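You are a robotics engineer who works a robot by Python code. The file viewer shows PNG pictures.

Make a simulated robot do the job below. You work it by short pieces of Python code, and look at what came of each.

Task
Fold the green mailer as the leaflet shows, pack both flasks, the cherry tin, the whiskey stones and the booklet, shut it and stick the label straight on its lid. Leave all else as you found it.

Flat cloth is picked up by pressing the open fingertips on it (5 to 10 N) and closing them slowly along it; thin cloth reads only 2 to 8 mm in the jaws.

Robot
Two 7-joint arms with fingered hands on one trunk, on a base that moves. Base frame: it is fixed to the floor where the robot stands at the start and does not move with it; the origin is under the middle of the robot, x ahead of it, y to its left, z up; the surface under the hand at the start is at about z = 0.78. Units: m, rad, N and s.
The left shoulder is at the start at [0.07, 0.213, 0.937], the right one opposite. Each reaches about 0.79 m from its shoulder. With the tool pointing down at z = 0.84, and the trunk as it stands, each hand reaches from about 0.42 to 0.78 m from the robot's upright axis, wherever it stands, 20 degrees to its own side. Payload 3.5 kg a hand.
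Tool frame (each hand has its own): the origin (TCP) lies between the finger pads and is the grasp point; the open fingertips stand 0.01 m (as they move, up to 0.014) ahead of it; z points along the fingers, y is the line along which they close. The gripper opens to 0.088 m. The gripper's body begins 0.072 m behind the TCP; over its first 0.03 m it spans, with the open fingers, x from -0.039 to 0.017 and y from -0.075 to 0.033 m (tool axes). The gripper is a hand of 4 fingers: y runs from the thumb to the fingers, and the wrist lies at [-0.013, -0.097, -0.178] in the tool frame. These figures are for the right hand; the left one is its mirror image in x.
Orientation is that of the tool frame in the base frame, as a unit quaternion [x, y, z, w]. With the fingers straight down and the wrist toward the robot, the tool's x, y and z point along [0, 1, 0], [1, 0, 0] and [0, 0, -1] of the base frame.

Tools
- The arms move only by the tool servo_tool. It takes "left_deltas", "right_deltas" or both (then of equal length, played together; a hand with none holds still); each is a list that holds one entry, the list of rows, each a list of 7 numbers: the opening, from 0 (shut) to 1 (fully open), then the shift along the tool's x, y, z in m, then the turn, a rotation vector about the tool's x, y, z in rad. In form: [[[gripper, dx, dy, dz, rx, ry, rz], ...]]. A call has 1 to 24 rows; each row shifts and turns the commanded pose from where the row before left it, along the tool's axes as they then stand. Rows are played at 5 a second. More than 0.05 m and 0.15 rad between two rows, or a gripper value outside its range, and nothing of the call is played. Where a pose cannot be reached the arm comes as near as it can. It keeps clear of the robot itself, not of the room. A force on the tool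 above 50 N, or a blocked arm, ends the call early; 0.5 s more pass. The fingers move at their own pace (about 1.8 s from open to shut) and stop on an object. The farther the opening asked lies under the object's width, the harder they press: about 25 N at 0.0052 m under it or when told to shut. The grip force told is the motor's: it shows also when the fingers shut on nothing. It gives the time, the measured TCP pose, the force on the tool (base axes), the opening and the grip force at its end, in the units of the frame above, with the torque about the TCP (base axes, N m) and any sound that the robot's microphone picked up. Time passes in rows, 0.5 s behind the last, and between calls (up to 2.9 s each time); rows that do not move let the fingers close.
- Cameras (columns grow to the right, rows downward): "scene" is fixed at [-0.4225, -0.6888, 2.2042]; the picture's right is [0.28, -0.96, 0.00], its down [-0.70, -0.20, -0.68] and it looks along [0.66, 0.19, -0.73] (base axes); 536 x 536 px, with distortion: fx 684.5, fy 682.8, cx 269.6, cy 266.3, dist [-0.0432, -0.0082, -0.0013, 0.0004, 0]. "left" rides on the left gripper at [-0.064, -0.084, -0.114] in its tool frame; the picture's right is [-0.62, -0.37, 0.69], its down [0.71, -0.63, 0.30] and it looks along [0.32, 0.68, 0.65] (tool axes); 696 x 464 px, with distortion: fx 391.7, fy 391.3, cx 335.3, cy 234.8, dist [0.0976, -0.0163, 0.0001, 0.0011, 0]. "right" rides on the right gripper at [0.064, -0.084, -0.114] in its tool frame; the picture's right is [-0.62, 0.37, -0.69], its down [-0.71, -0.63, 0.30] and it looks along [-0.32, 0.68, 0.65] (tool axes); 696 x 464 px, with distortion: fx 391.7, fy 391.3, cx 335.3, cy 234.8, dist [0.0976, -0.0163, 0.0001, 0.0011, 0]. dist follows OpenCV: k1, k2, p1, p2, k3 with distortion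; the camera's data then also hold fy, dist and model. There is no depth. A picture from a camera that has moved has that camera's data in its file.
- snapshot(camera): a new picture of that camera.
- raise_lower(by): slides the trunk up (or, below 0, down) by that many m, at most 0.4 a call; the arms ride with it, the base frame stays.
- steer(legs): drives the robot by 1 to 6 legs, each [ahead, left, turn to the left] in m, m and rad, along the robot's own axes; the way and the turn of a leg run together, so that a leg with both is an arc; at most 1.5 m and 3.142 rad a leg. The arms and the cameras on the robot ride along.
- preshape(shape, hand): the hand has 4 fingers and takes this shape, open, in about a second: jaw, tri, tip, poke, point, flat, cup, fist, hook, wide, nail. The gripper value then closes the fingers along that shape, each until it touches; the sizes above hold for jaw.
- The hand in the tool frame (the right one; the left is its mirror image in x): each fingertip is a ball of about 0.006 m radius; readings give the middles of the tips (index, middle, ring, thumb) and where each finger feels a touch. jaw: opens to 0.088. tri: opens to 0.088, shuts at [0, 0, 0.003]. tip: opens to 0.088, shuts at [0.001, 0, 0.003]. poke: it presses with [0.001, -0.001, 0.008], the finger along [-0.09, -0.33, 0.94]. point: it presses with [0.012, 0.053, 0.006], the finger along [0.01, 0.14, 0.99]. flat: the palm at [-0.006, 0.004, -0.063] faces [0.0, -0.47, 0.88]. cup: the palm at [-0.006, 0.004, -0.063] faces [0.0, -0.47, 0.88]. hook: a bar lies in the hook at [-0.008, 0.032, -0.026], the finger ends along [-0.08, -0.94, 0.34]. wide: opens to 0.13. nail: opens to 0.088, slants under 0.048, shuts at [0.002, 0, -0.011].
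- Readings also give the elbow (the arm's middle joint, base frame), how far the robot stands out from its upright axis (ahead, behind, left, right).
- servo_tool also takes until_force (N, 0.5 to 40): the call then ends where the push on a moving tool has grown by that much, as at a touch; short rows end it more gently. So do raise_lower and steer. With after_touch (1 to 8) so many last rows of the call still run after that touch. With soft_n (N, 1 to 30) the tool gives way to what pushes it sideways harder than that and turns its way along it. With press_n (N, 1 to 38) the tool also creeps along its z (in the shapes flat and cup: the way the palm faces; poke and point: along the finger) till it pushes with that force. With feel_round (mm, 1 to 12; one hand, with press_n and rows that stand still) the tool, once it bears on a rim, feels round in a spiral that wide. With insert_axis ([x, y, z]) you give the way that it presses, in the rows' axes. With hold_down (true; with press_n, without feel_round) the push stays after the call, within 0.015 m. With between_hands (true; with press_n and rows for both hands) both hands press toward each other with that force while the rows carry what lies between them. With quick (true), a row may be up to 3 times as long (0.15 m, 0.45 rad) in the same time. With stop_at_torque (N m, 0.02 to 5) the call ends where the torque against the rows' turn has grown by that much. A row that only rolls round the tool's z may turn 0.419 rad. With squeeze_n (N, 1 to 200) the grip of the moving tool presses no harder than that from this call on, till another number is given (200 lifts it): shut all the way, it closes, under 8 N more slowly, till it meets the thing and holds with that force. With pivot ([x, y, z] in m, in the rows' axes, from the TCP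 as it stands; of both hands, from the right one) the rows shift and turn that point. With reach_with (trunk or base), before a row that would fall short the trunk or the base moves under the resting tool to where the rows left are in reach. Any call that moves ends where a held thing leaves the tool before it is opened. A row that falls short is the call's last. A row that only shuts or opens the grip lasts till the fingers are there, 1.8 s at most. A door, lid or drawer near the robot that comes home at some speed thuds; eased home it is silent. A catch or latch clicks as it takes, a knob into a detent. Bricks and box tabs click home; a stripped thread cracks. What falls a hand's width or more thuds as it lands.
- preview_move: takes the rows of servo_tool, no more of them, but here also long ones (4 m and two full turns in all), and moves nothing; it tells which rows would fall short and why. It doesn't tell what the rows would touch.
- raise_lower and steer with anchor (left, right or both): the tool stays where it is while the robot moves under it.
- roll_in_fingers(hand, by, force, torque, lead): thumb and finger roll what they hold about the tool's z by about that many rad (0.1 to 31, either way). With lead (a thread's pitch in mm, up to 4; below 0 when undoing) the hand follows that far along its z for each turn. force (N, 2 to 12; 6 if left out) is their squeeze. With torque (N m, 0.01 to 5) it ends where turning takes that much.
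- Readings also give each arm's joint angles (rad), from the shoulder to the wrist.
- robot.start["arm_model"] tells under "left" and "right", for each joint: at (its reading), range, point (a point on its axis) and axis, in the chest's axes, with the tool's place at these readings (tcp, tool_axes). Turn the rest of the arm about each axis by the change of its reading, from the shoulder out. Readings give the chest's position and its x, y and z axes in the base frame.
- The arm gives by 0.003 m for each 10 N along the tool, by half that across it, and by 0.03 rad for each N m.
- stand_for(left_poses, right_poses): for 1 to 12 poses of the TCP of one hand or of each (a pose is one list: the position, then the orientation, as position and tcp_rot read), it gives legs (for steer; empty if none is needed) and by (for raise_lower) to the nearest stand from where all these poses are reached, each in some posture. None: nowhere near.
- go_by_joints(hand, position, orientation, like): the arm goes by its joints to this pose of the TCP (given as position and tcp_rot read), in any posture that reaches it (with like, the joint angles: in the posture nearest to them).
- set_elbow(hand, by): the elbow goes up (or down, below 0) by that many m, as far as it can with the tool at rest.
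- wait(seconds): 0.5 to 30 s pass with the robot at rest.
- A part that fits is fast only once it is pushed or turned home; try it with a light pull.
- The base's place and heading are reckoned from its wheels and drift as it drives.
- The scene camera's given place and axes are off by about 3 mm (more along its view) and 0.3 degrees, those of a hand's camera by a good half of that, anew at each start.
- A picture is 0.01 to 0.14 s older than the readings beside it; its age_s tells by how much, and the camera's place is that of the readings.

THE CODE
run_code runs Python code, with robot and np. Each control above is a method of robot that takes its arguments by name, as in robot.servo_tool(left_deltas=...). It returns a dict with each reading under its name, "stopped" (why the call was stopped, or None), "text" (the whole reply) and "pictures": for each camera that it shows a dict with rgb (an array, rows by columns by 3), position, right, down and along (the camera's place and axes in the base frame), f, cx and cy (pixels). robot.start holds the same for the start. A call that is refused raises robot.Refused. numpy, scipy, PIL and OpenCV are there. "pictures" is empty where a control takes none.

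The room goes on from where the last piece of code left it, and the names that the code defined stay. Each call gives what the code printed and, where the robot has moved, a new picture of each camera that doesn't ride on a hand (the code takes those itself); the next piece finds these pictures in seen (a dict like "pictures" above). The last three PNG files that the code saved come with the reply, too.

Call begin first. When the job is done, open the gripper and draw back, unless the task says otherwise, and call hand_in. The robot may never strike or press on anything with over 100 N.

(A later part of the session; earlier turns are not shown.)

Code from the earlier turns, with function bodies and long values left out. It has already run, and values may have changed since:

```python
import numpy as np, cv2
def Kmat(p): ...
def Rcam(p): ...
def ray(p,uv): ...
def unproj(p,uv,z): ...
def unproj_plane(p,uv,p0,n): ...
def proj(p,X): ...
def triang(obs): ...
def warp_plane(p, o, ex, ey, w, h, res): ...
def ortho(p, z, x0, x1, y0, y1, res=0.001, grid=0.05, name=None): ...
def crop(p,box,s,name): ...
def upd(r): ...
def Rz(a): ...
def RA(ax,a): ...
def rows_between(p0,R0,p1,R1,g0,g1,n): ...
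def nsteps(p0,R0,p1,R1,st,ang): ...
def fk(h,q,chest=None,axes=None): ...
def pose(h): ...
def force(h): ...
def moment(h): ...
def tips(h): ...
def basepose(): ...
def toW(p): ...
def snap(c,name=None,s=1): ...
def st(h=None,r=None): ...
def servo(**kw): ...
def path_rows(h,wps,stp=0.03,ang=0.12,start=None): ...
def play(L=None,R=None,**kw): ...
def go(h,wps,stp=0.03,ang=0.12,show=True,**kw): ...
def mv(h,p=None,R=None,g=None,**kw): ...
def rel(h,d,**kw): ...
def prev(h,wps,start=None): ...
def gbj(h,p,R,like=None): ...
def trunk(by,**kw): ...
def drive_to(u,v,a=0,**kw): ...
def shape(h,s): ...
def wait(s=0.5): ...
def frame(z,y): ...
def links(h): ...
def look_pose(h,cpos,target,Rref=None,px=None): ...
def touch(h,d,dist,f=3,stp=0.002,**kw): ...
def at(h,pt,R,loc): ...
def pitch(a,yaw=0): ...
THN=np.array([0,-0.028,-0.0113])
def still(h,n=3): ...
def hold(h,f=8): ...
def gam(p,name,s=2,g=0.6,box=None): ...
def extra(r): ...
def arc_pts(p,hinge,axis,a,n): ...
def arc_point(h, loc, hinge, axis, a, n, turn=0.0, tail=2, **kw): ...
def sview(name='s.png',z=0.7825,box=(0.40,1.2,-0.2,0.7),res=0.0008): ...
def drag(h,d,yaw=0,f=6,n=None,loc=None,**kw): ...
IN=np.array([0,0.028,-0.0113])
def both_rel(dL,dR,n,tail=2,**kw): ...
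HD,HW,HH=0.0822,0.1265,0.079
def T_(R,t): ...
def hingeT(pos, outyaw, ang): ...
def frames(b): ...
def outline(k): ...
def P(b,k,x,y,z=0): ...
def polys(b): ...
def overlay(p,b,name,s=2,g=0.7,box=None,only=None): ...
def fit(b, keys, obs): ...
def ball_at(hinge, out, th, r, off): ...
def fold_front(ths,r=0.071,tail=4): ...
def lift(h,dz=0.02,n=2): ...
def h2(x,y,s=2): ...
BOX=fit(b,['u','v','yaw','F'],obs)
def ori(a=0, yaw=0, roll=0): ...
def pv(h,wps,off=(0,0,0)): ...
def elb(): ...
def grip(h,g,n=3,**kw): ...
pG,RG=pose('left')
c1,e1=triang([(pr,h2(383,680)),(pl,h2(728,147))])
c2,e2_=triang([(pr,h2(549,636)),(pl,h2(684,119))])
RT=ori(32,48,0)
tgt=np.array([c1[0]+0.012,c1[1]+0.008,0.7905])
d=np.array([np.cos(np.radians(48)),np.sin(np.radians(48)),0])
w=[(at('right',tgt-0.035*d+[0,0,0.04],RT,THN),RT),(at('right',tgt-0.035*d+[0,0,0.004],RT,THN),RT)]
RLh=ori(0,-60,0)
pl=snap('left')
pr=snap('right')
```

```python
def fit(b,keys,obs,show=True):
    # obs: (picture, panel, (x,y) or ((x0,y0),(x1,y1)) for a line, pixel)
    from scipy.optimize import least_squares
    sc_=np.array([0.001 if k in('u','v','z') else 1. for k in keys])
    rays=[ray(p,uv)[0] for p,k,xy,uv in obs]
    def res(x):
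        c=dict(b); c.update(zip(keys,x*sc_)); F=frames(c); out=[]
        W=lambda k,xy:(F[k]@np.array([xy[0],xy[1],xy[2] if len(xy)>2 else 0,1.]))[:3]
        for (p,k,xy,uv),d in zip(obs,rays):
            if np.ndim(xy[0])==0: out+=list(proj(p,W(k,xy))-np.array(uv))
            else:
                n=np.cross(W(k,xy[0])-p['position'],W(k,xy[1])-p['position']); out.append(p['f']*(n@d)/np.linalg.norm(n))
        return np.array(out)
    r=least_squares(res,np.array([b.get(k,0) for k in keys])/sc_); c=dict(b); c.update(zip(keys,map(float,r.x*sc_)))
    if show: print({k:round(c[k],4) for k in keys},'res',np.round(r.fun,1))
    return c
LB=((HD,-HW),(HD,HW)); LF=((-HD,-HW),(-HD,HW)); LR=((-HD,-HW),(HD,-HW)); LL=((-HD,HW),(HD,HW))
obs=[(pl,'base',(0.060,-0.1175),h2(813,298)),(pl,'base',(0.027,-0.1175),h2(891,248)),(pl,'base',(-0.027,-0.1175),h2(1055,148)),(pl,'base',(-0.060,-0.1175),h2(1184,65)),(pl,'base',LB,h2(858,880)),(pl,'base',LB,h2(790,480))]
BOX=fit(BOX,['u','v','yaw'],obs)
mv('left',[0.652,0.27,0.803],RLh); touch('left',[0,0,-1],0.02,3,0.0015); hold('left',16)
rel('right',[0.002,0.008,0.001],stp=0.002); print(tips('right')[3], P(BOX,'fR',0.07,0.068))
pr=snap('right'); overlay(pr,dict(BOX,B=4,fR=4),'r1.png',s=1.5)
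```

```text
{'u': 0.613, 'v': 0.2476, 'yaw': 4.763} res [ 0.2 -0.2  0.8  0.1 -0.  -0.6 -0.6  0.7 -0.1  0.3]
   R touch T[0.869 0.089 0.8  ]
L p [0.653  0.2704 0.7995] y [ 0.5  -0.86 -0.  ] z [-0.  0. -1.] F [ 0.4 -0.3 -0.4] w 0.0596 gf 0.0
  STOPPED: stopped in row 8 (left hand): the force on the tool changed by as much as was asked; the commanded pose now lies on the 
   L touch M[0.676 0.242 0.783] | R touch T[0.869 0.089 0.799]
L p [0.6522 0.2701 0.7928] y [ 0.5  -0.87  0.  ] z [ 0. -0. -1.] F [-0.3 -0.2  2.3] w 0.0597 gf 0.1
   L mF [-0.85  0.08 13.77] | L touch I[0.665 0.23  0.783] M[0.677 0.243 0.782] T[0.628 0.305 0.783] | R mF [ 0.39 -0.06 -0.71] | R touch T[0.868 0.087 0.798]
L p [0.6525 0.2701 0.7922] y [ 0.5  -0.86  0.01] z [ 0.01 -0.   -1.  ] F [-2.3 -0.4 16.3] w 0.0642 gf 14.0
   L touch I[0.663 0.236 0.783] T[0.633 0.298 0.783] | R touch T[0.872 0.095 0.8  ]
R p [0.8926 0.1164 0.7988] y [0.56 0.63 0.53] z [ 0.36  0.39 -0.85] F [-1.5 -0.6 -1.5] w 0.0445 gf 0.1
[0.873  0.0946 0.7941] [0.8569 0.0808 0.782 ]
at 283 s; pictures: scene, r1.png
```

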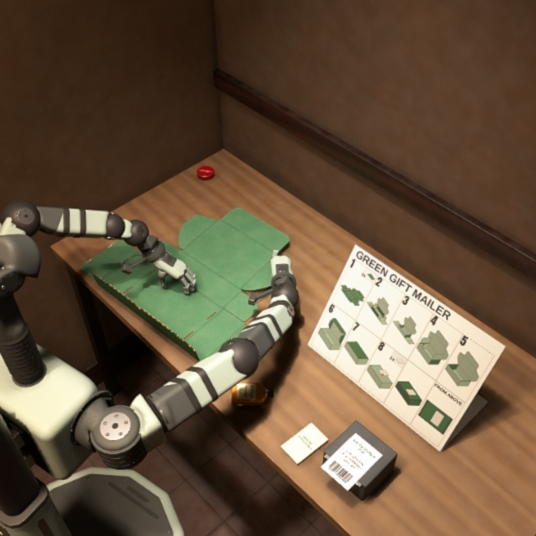

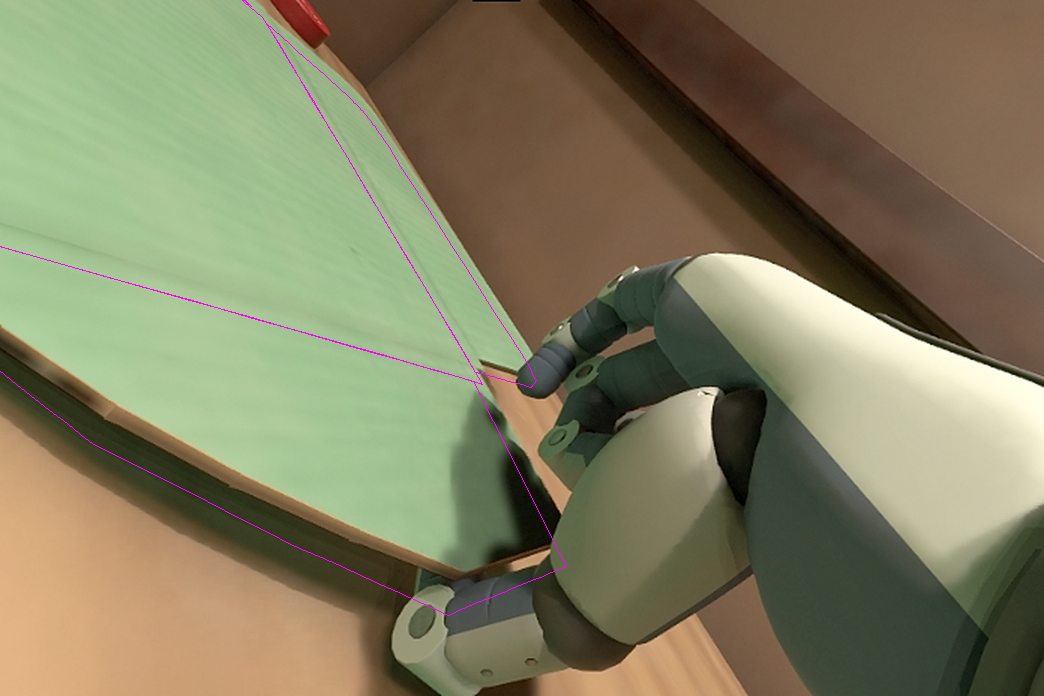

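```python
def axisB(b): 
    F=frames(b)['base']; return P(b,'base',HD,0), -F[:3,1]
def arc_wps(h,loc,hinge,axis,a,n,turn=0.0,shift=(0,0,0),start=None):
    p,R=pose(h) if start is None else start; c=p+R.apply(loc); wps=[]
    for i,q in enumerate(arc_pts(c,hinge,axis,a,n)):
        Ri=RA(axis,turn*a*(i+1)/n)*R; wps.append((q+np.array(shift)*(i+1)/n-Ri.apply(loc),Ri,None,1))
    return wps
hb,ab=axisB(BOX)
w=arc_wps('right',THN,hb,ab,40,10,0.85,shift=(0,0.002,0))
print(pv('right',[(a[0],a[1]) for a in w]))
play(R=path_rows('right',w[:5])+still('right',4)); st()
pr=snap('right'); overlay(pr,dict(BOX,B=20,fR=8,LID=3),'r1.png',s=1.5)
```

```text
every row is in reach
   L mF [ 0.25 -0.13 14.85] | L touch I[0.664 0.236 0.782] T[0.633 0.299 0.783] | R mF [ 1.28 -0.21 -1.1 ] | R touch T[0.854 0.099 0.852]
L p [0.653  0.2699 0.7924] y [ 0.5  -0.87  0.  ] z [ 0.01 -0.   -1.  ] F [-0.1  0.2 14.6] w 0.0538 gf 0.7
R p [0.8735 0.1181 0.8598] y [0.38 0.61 0.69] z [ 0.59  0.42 -0.69] F [ 1.3 -1.1 -1.6] w 0.0445 gf 0.0
at 285 s; pictures: scene, r1.png
```

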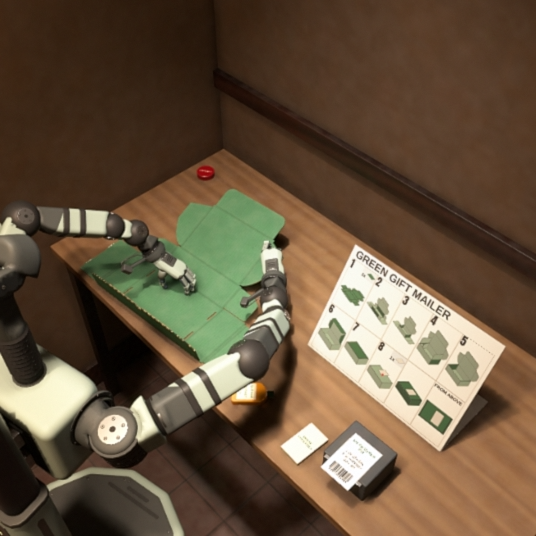

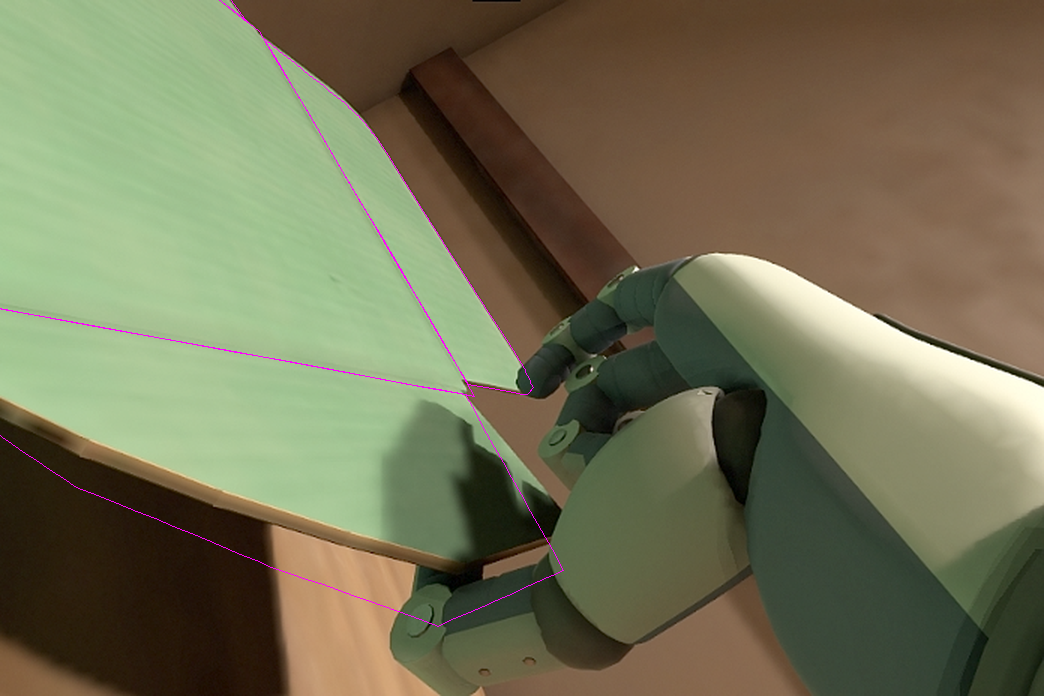

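```python
w=arc_wps('right',THN,hb,ab,20,5,0.85,shift=(0,0.002,0))
print(pv('right',[(a[0],a[1]) for a in w]))
play(R=path_rows('right',w)+still('right',4)); st('right')
w=arc_wps('right',THN,hb,ab,22,6,0.85,shift=(0,0.002,0))
t=pv('right',[(a[0],a[1]) for a in w]); print(t)
if t.startswith('every'):
    play(R=path_rows('right',w)+still('right',4)); st('right')
elb(); print(links('right'))
pr=snap('right'); overlay(pr,dict(BOX,B=57,fR=18,LID=7),'r1.png',s=1.5)
pl=snap('left'); overlay(pl,dict(BOX,B=57,fR=18,LID=7),'l1.png',s=1.5)
```

```text
every row is in reach
   L mF [-0.12 -0.14 15.06] | L touch I[0.663 0.236 0.783] T[0.632 0.299 0.784] | R mF [ 1.17 -0.01 -2.1 ] | R touch T[0.821 0.095 0.898]
R p [0.839  0.1144 0.9119] y [0.16 0.59 0.79] z [ 0.76  0.43 -0.48] F [ 0.7  0.3 -1.5] w 0.0445 gf 0.0
every row is in reach
   L mF [ 0.21 -0.14 15.16] | L touch I[0.663 0.236 0.783] T[0.633 0.299 0.783] | R mF [ 1.2  -0.57 -1.27] | R touch T[0.773 0.094 0.932]
R p [0.783  0.1127 0.9519] y [-0.11  0.57  0.81] z [ 0.87  0.44 -0.2 ] F [ 1.8 -0.8 -0.1] w 0.0445 gf 0.0
elbows [0.37  0.447 1.119] [ 0.504 -0.215  1.042]
[[ 0.2158 -0.0475  0.9947]
 [ 0.2296 -0.1136  0.9947]
 [ 0.3077 -0.1496  1.0152]
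 [ 0.5031 -0.2169  1.0437]
 [ 0.6189 -0.0953  0.8963]
 [ 0.6419 -0.0297  0.9164]
 [ 0.6767  0.0087  0.9347]]
at 289 s; pictures: scene, r1.png, l1.png
```

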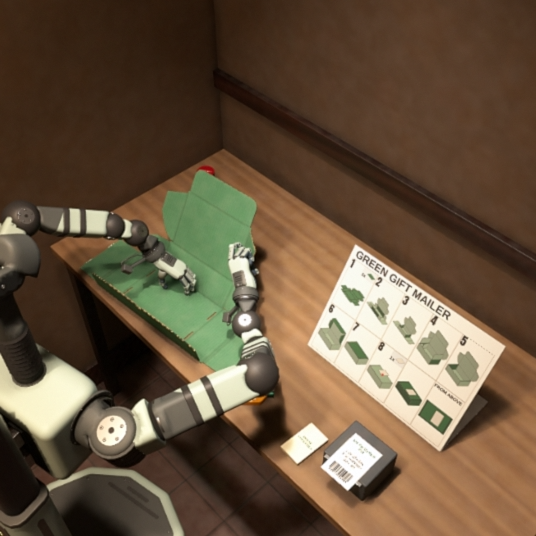

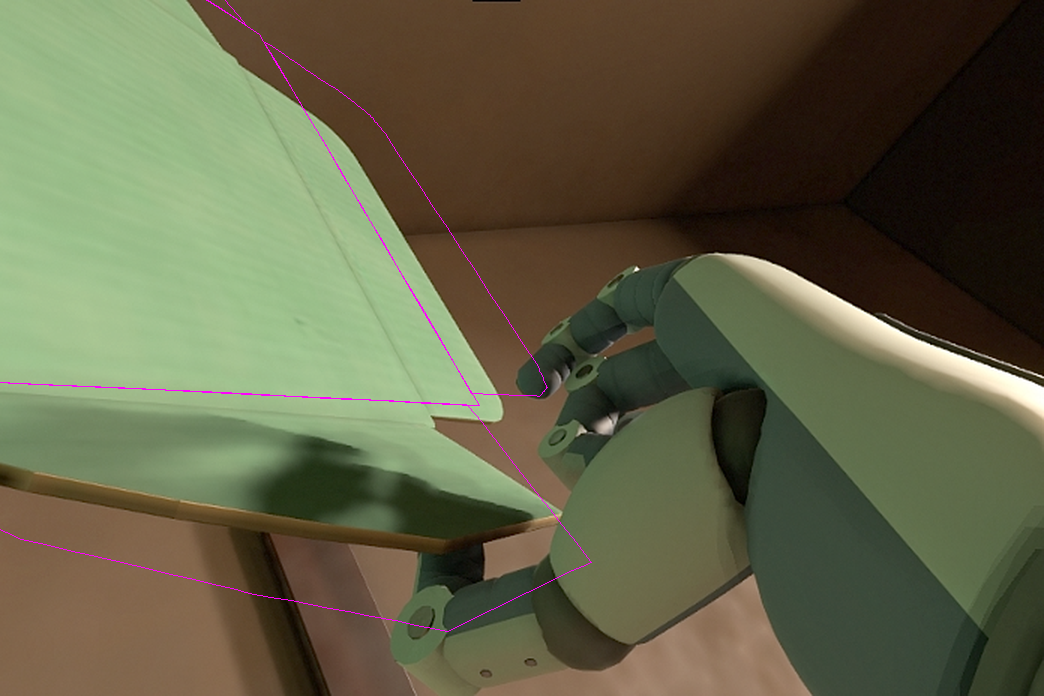

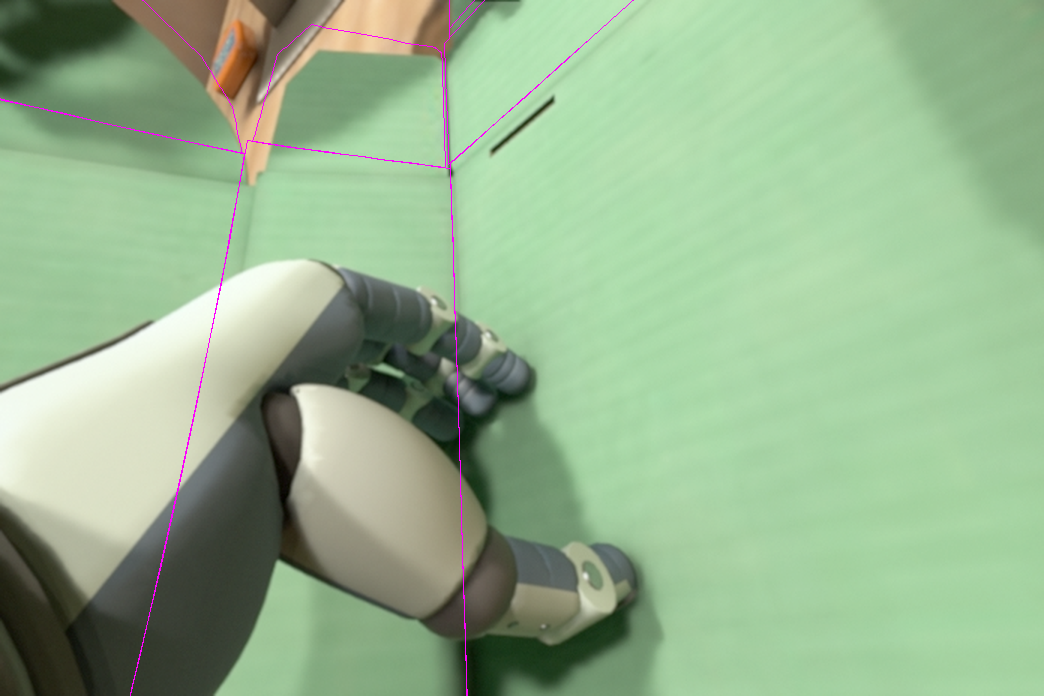

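```python
obs=[(pl,'B',(HH,-0.1235),h2(254,184,1.5)),(pl,'eBR',(0.077,0.061),h2(317,51,1.5)),(pr,'LID',(0.16,-0.1165),h2(434,427,1.5)),(pr,'fR',(0.07,0.068),h2(447,546,1.5)),(pr,'fR',(0.07,0.129),h2(561,518,1.5))]
b=fit(dict(BOX,B=50,LID=7,fR=30),['B','LID','fR'],obs)
w=arc_wps('right',THN,hb,ab,-30,8,0.85,shift=(0,-0.003,0))
play(R=path_rows('right',w)+still('right',4)); st('right')
pr=snap('right'); overlay(pr,dict(BOX,B=28,fR=10,LID=2),'r1.png',s=1.5)
```

```text
{'B': 46.9273, 'LID': 14.4006, 'fR': 39.1292} res [  1.  -10.7  -1.6  -2.6   0.9   7.8  -8.4   1.    6.8  -3.2]
   L mF [ 0.38  0.21 16.28] | L touch I[0.664 0.236 0.783] T[0.632 0.299 0.783] | R mF [ 0.29 -0.59 -0.47] | R touch T[0.84  0.099 0.88 ]
R p [0.8575 0.1195 0.8915] y [0.25 0.6  0.76] z [ 0.7   0.43 -0.57] F [-0.3 -0.8 -0.7] w 0.0438 gf 0.0
at 292 s; pictures: scene, r1.png
```

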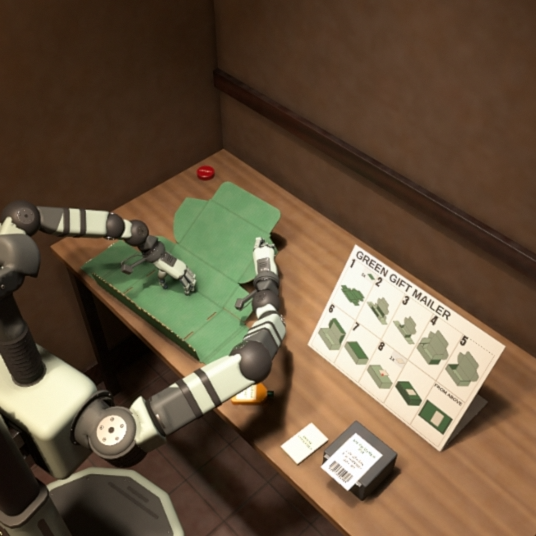

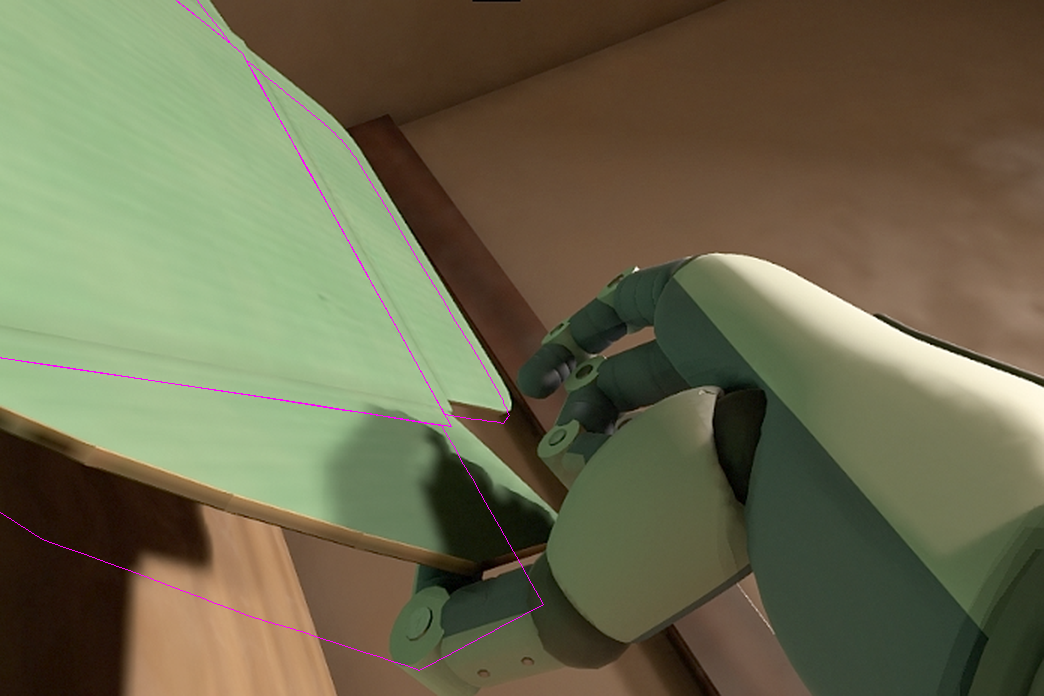

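```python
w=arc_wps('right',THN,hb,ab,-9,3,0.85,shift=(0,-0.002,0))
play(R=path_rows('right',w)+still('right',4)); st('right')
rel('right',[-0.02,-0.035,0.0],stp=0.008)
rel('right',[-0.05,-0.02,0.05])
p,R=look_pose('right',[0.62,-0.06,1.08],[0.78,0.16,0.83],Rref=ori(10,50)); print(p,pv('right',[(p,R)]))
mv('right',p,R); wait(0.5)
pr=snap('right'); b=dict(BOX,B=25,fR=15,LID=2); overlay(pr,b,'r1.png')
pl=snap('left'); overlay(pl,b,'l1.png',s=1.5)
```

```text
L mF [ 0.09  0.2  16.79] | L touch I[0.664 0.235 0.783] T[0.632 0.299 0.785] | R mF [ 0.27 -0.08 -0.13]
R p [0.8735 0.1167 0.867 ] y [0.35 0.61 0.71] z [ 0.62  0.42 -0.66] F [-0.3  1.1 -0.3] w 0.0447 gf 0.1
   L touch I[0.664 0.234 0.784] T[0.633 0.299 0.784]
R p [0.8509 0.0821 0.8681] y [0.35 0.61 0.71] z [ 0.62  0.42 -0.66] F [ 0.2 -0.7 -0.4] w 0.0444 gf 0.1
   L touch I[0.663 0.235 0.783] T[0.633 0.299 0.784]
R p [0.8009 0.0615 0.92  ] y [0.35 0.61 0.71] z [ 0.62  0.42 -0.66] F [-0.2 -1.5  0. ] w 0.0444 gf 0.1
[ 0.7198 -0.03    0.9647] every row is in reach
   L touch I[0.664 0.234 0.783] T[0.632 0.299 0.784]
R p [ 0.7197 -0.0309  0.963 ] y [0.61 0.79 0.  ] z [-0.02  0.02 -1.  ] F [ 0.1  0.1 -0.1] w 0.0444 gf 0.2
   L mF [ 0.58  0.46 16.66] | L touch I[0.663 0.235 0.783] T[0.633 0.299 0.783] | R mF [0.14 0.1  0.17]
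at 299 s; pictures: scene, r1.png, l1.png
```

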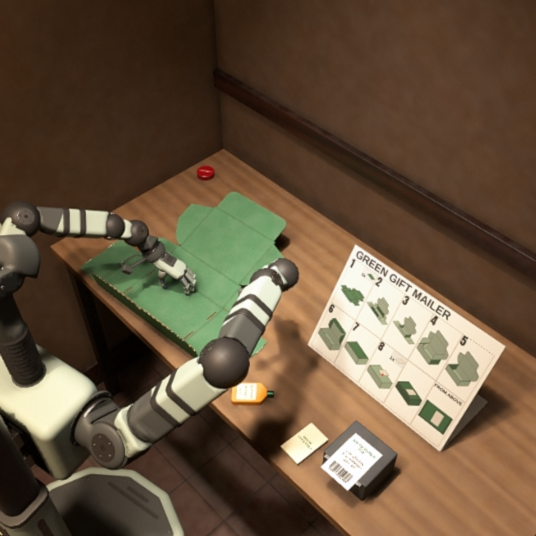

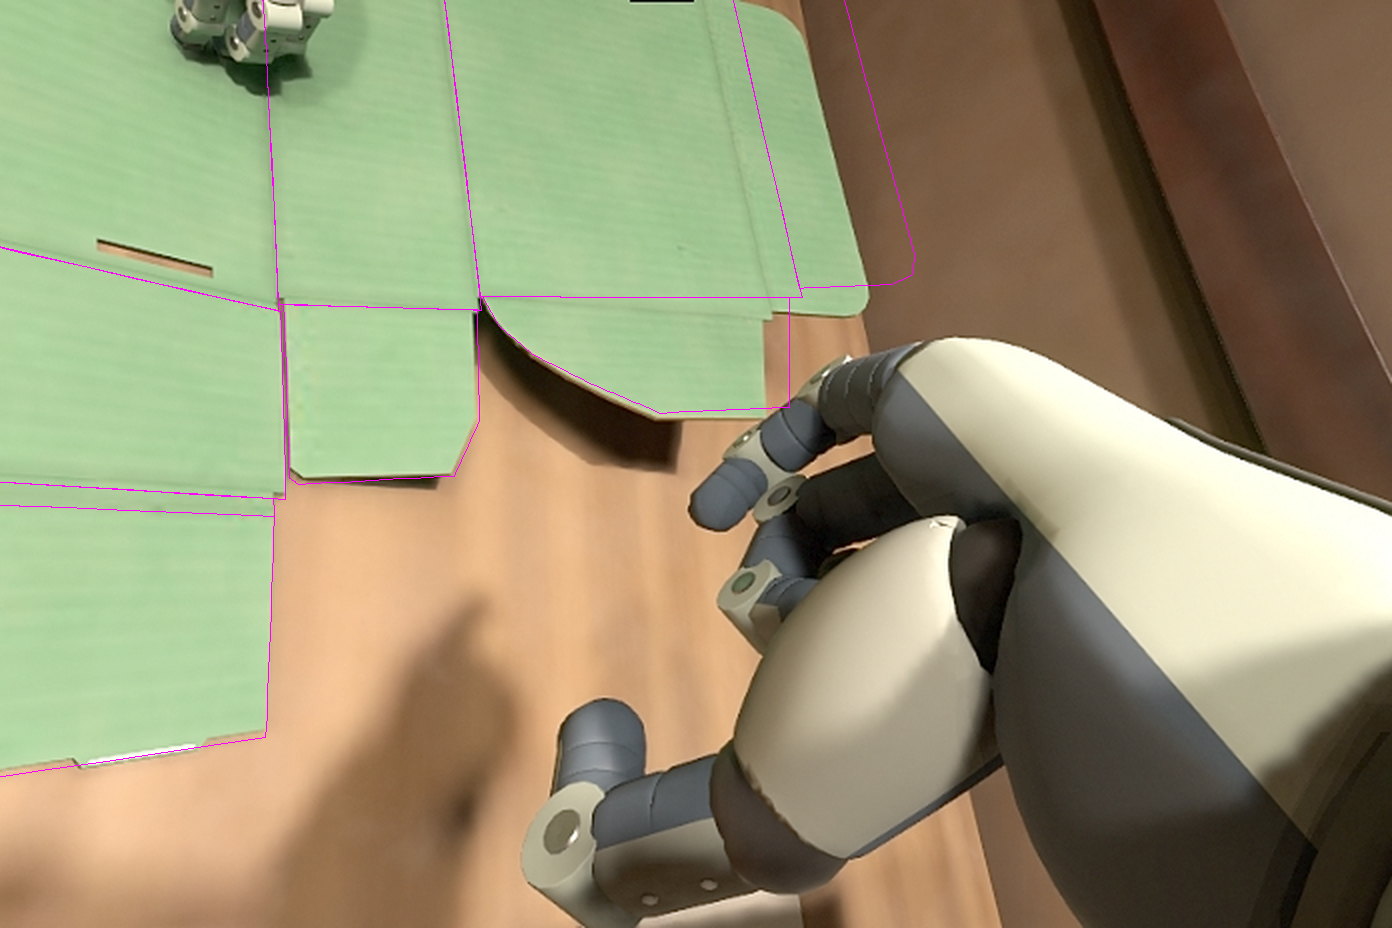

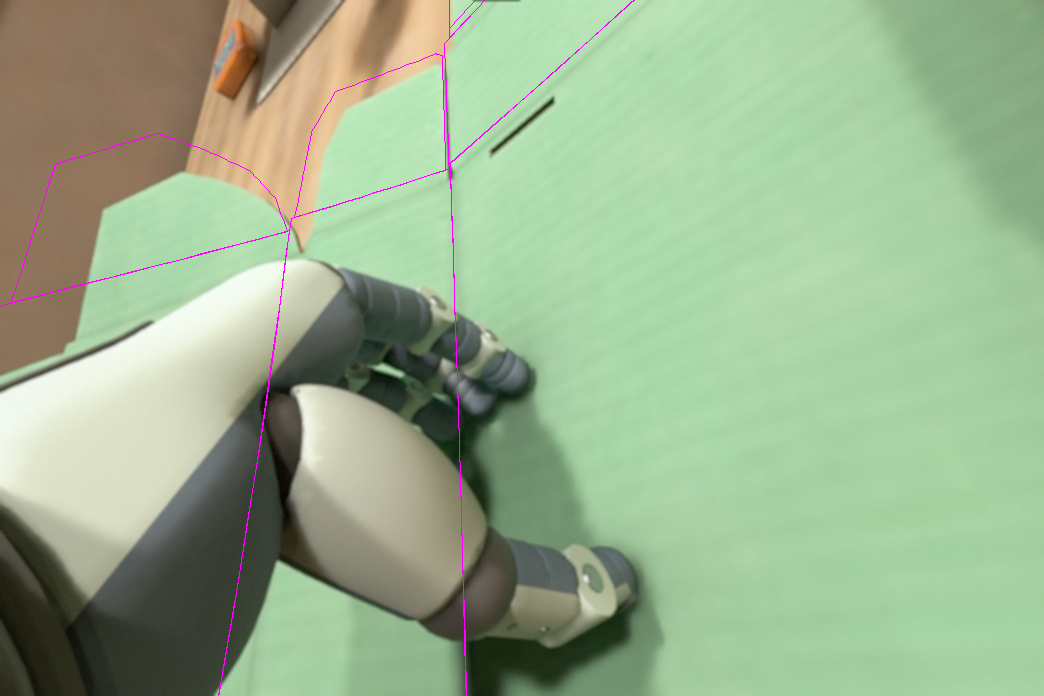

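```python
obs=[(pr,'base',(0.060,-0.117),h2(213,267)),(pr,'base',(0.027,-0.117),h2(97,239)),(pr,'B',(0.002,-0.1235),h2(285,299)),(pr,'LID',(0.001,-0.1165),h2(483,299)),(pr,'LID',(0.16,-0.1165),h2(772,320)),(pr,'fR',(0.07,0.068),h2(657,415)),(pr,'fR',(0.07,0.129),h2(767,416)),(pr,'eBR',(0.077,0.061),h2(453,473)),(pr,'bR',(0.0765,0.0765),h2(267,732)),(pr,'base',LB,h2(266,130)),
(pl,'LID',(0.001,-0.1165),h2(302,251,1.5)),(pl,'fR',(0.07,0.068),h2(183,173,1.5)),(pl,'fR',(0.07,0.129),h2(104,210,1.5)),(pl,'eBR',(0.077,0.061),h2(345,108,1.5)),(pl,'base',(0.060,-0.117),h2(492,155,1.5))]
BOX=fit(b,['u','v','yaw','B','LID','fR'],obs)
overlay(pr,BOX,'r1.png',s=1.5)
```

```text
{'u': 0.6111, 'v': 0.2496, 'yaw': 5.4458, 'B': 17.9265, 'LID': 0.2468, 'fR': 16.4298} res [-0.7 -0.1  1.8  0.4 -1.3 -0.9 -3.   0.1 -2.2  0.6 -2.9  1.8 -1.4  1.6 -0.3  0.   2.2 -3.  -0.3 -0.2 -0.5 -0.2 -2.4 -1.8 -0.  -1.2  0.8 -2.6 -1.1]
at 299 s; pictures: r1.png
```

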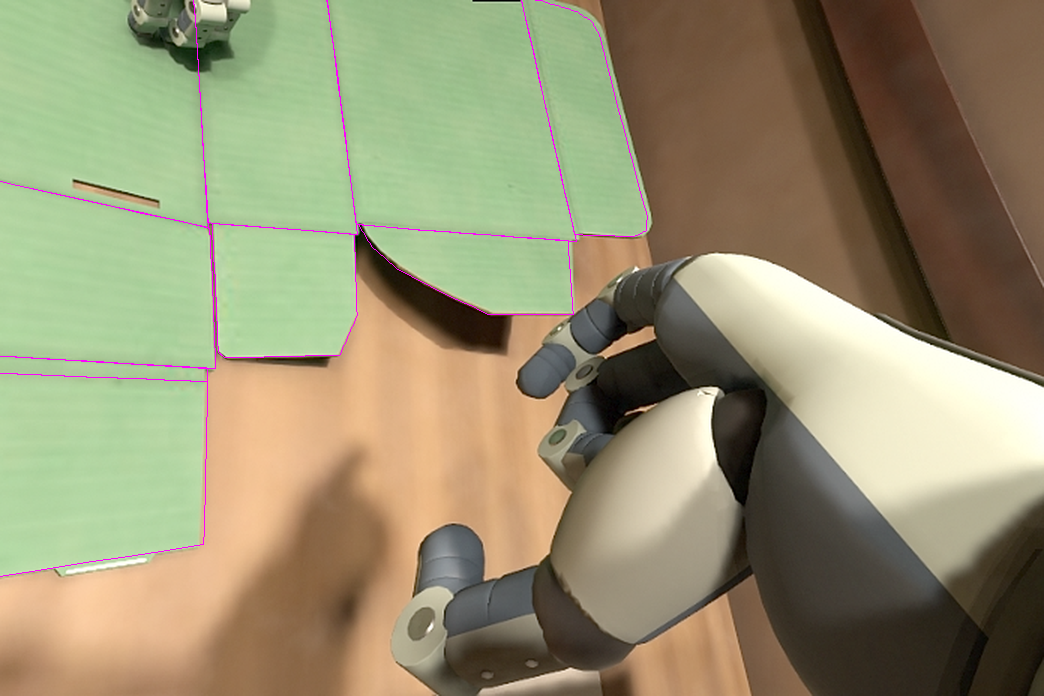

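```python
lift('left',0.02)
def L2W(b,x,y,z=0): return P(b,'base',x,y,z)
RLh=ori(0,-85+BOX['yaw'])
hp=L2W(BOX,-0.012,0.0); 
mv('left',[hp[0],hp[1],0.815],RLh,g=0.7); elb()
def hook_pose(b,B,LID,a,yaw,fR=0,x=0.018,y=0.137):
    c=dict(b,B=B,LID=LID,fR=fR); q=P(c,'fR',x,y,-0.007); R=ori(a,yaw+b['yaw']); return at('right',q,R,IN),R
seq=[(18,0,-12,20,16),(30,6,-8,20,18),(45,10,5,20,20),(60,12,15,20,20),(75,13,20,25,20),(88,13,20,30,20)]
w=[hook_pose(BOX,*s_) for s_ in seq]
pre=w[0][0]+np.array([0.025,0,0.0])
for off in [(0,0,0),(0.03,0,0),(0.05,0,0),(0.07,0,0)]:
    print(off,pv('right',[(pre+[0,0,0.05],w[0][1]),(pre,w[0][1])]+w,off),'|',pv('left',[([hp[0],hp[1],0.793],RLh)],off))
print(w[0][0],w[-1][0])
```

```text
STOPPED: stopped in row 1 (left hand): the held thing left the tool; the commanded pose is now the measured one
L p [0.6525 0.2697 0.812 ] y [ 0.5  -0.87  0.  ] z [ 0.  0. -1.] F [ 0.  -0.4 -0.5] w 0.0612 gf 0.0
L p [0.5992 0.2486 0.8153] y [ 0.19 -0.98 -0.  ] z [ 0.  0. -1.] F [-0.6  0.1  0. ] w 0.0612 gf 0.1
elbows [0.356 0.449 1.138] [ 0.408 -0.236  1.195]
(0, 0, 0) right hand would fall short: row 1, 2, 3, 4 (row 1: the arm is stretched; short by 0.086 m and 0.175 rad; another posture of the arm reaches the last pose; with reach_with the robot looks for a place from which the rows are in rea | every row is in reach
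(0.03, 0, 0) right hand would fall short: row 1, 2, 3, 4 (row 1: the arm is stretched; short by 0.057 m and 0.122 rad; another posture of the arm reaches the last pose; with reach_with the robot looks for a place from which the rows are in rea | every row is in reach
(0.05, 0, 0) right hand would fall short: row 1, 2, 3 (row 1: the arm is stretched; short by 0.037 m and 0.087 rad; another posture of the arm reaches the last pose; with reach_with the robot looks for a place from which the rows are in reach) | every row is in reach
(0.07, 0, 0) right hand would fall short: row 1, 2 (row 1: the arm is stretched; short by 0.016 m and 0.035 rad; another posture of the arm reaches the last pose; with reach_with the robot looks for a place from which the rows are in reach) | every row is in reach
[0.884  0.1291 0.8418] [0.6647 0.107  0.9753]
at 301 s; pictures: scene
```

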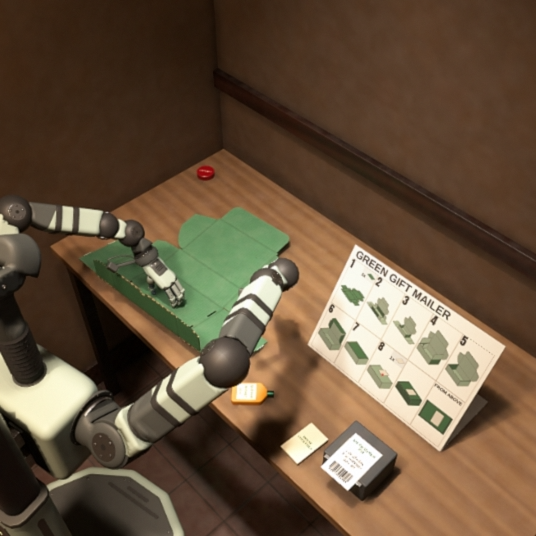

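```python
print(pv('left',[([hp[0],hp[1],0.793],RLh)],(0.095,0,0)))
rel('left',[0,0,0.02])
drive_to(0.21,0.085,12,anchor='both'); st(); elb()
mv('left',[hp[0],hp[1],0.80],RLh,stp=0.005); touch('left',[0,0,-1],0.02,3,0.0015); hold('left',16); elb()
pr=snap('right'); overlay(pr,BOX,'r1.png')
print(pv('right',[(pre+[0,0,0.05],w[0][1]),(pre,w[0][1])]+w))
```

```text
every row is in reach
L p [0.5979 0.2485 0.8323] y [ 0.18 -0.98 -0.  ] z [-0.  0. -1.] F [ 0.2 -0.3  1.2] w 0.0612 gf 0.1
base [ 0.2125  0.0844 12.2799]
L p [0.5987 0.2487 0.8341] y [ 0.18 -0.98 -0.  ] z [-0.  0. -1.] F [-0.2 -0.8 -0.4] w 0.0612 gf 0.0
R p [ 0.72   -0.0328  0.9621] y [0.61 0.79 0.  ] z [-0.02  0.02 -1.  ] F [-0.3 -0.3 -0.5] w 0.0444 gf 0.0
elbows [0.389 0.488 1.173] [ 0.437 -0.279  1.204]
L p [0.5984 0.2478 0.7994] y [ 0.18 -0.98 -0.  ] z [-0.  0. -1.] F [-0.1  0.8  0.4] w 0.0612 gf 0.0
  STOPPED: stopped in row 7 (left hand): the force on the tool changed by as much as was asked; the commanded pose now lies on the 
   L touch M[0.611 0.213 0.783]
L p [0.598  0.2477 0.7934] y [ 0.19 -0.98 -0.  ] z [-0.  0. -1.] F [0.5 0.7 1.4] w 0.0613 gf 0.0
   L mF [-0.51  1.5  14.03] | L touch M[0.613 0.214 0.783] T[0.589 0.288 0.783] | R mF [-0.01 -0.17 -0.11]
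L p [0.5995 0.2474 0.7922] y [ 0.19 -0.98  0.01] z [ 0.01 -0.01 -1.  ] F [-0.7  1.7 16.9] w 0.0606 gf 0.0
elbows [0.409 0.485 1.156] [ 0.44  -0.278  1.203]
every row is in reach
at 310 s; pictures: scene, r1.png
```

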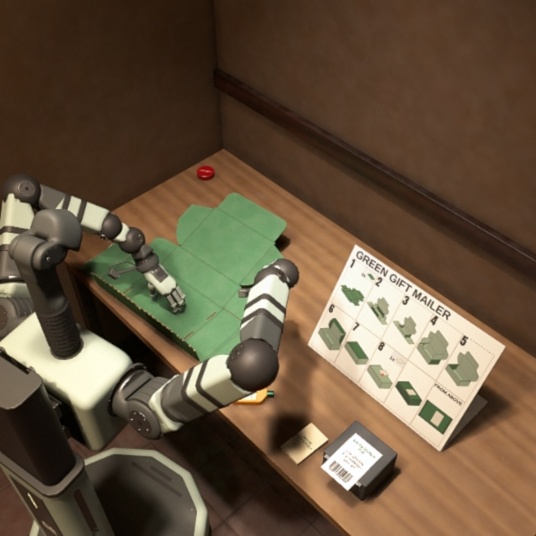

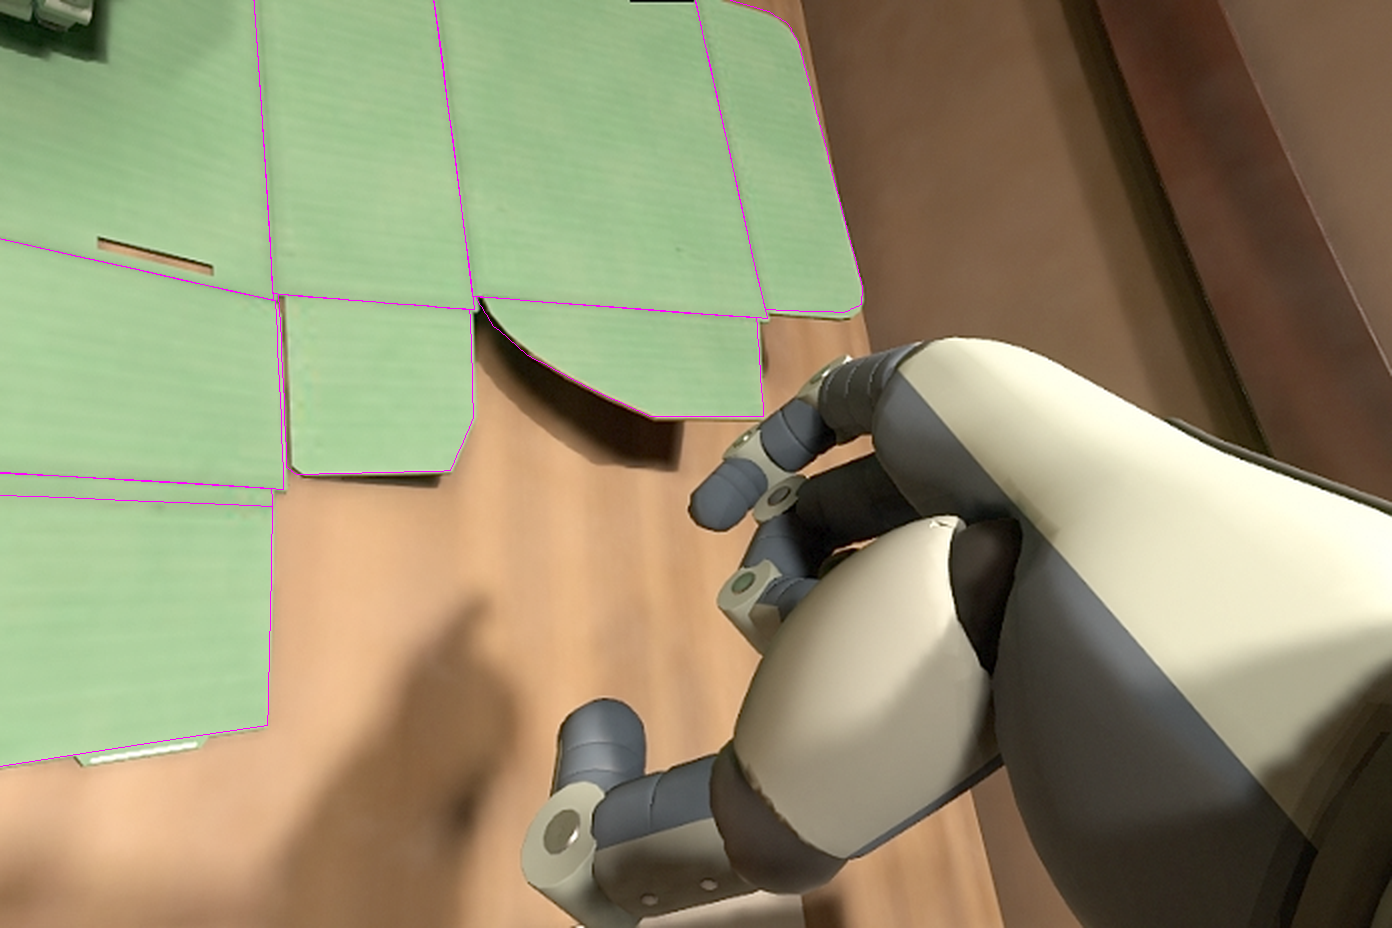

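```python
def hook_pose(b,B,LID,a,yaw,fR=0,roll=18,x=0.025,y=0.134,off=0.007):
    c=dict(b,B=B,LID=LID,fR=fR); q=P(c,'fR',x,y,-off); R=ori(a,yaw+b['yaw'],roll); return at('right',q,R,IN),R
p0,R0=hook_pose(BOX,18,0,-12,10,16,y=0.160,off=0.010); p1,_=hook_pose(BOX,18,0,-12,10,16,off=0.010)
w=[(p0+[0,0,0.07],R0),(p0,R0),(p1,R0)]
print(pv('right',w))
go('right',[([0.76,0.05,0.97],R0)]+w[:1]); go('right',w[1:2],stp=0.015); go('right',w[1:2]); print(tips('right')[0],p0+R0.apply(IN))
pr=snap('right'); overlay(pr,BOX,'r1.png')
```

```text
every row is in reach
   L touch M[0.613 0.213 0.783] T[0.589 0.288 0.783]
R p [0.9081 0.1311 0.9173] y [ 0.96  0.2  -0.2 ] z [-0.12 -0.35 -0.93] F [ 0.1 -0.1 -0.5] w 0.0444 gf 0.1
   L touch I[0.599 0.207 0.782] M[0.613 0.213 0.781] T[0.589 0.289 0.783]
R p [0.9055 0.126  0.8487] y [ 0.96  0.2  -0.2 ] z [-0.12 -0.35 -0.93] F [0.7 0.8 0. ] w 0.0444 gf 0.1
   L touch M[0.613 0.213 0.783] T[0.59  0.288 0.782]
R p [0.9038 0.1256 0.8485] y [ 0.96  0.21 -0.2 ] z [-0.12 -0.34 -0.93] F [ 0.5 -0.2 -0.3] w 0.0444 gf 0.1
[0.9321 0.1347 0.8536] [0.9337 0.1364 0.8533]
at 317 s; pictures: scene, r1.png
```

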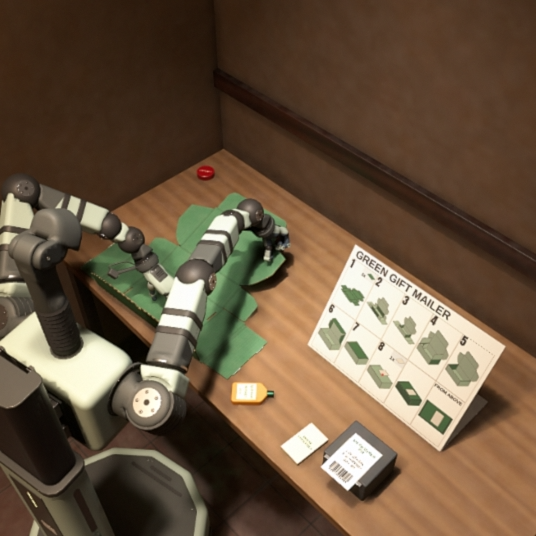

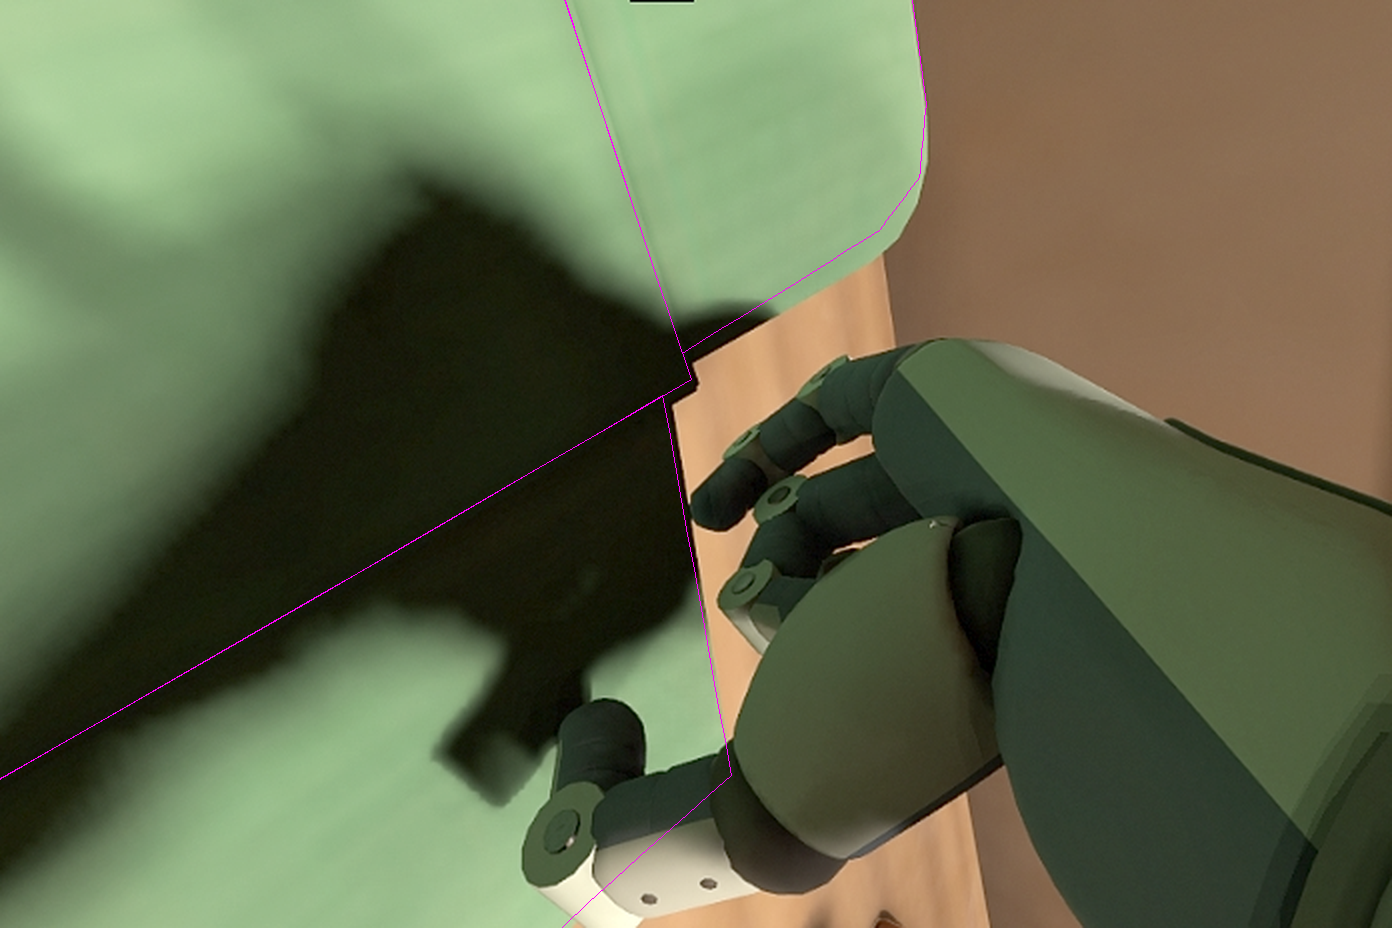

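```python
mv('right',p1,R0,stp=0.004)
def interp(seq,step=3):
    out=[]
    for a,b_ in zip(seq[:-1],seq[1:]):
        n=int(np.ceil(abs(b_[0]+b_[1]-a[0]-a[1])/step)) or 1
        for i in range(n): out.append(np.array(a)+(np.array(b_)-np.array(a))*(i+1)/n)
    return out
def run_hook(seq,tail=4,step=3,**kw):
    wps=[hook_pose(BOX,*s_,**kw)+(None,) for s_ in interp(seq,step)]
    r=play(R=path_rows('right',wps)+still('right',tail)); st('right'); return r
run_hook([(18,0,-12,10,16),(30,6,-8,10,18),(45,10,5,10,20)])
pr=snap('right'); overlay(pr,dict(BOX,B=45,LID=10,fR=20),'r1.png',s=1.5)
pl=snap('left'); overlay(pl,dict(BOX,B=45,LID=10,fR=20),'l1.png',s=1.5)
```

```text
L touch M[0.614 0.212 0.782] T[0.589 0.29  0.783] | R touch I[0.918 0.137 0.852] M[0.914 0.127 0.855]
R p [0.8805 0.1231 0.8403] y [ 0.96  0.19 -0.19] z [-0.12 -0.34 -0.93] F [ 2.6 -0.7  1. ] w 0.0456 gf 0.0
   L mF [-1.16  1.85 16.91] | L touch M[0.613 0.212 0.784] T[0.59  0.288 0.783] | R mF [2.66 0.24 1.61] | R touch I[0.834 0.126 0.95 ] M[0.835 0.12  0.96 ]
R p [0.8121 0.1139 0.9363] y [0.95 0.29 0.09] z [ 0.17 -0.27 -0.95] F [ 3.  -0.2  1.5] w 0.0444 gf 0.1
at 322 s; pictures: scene, r1.png, l1.png
```

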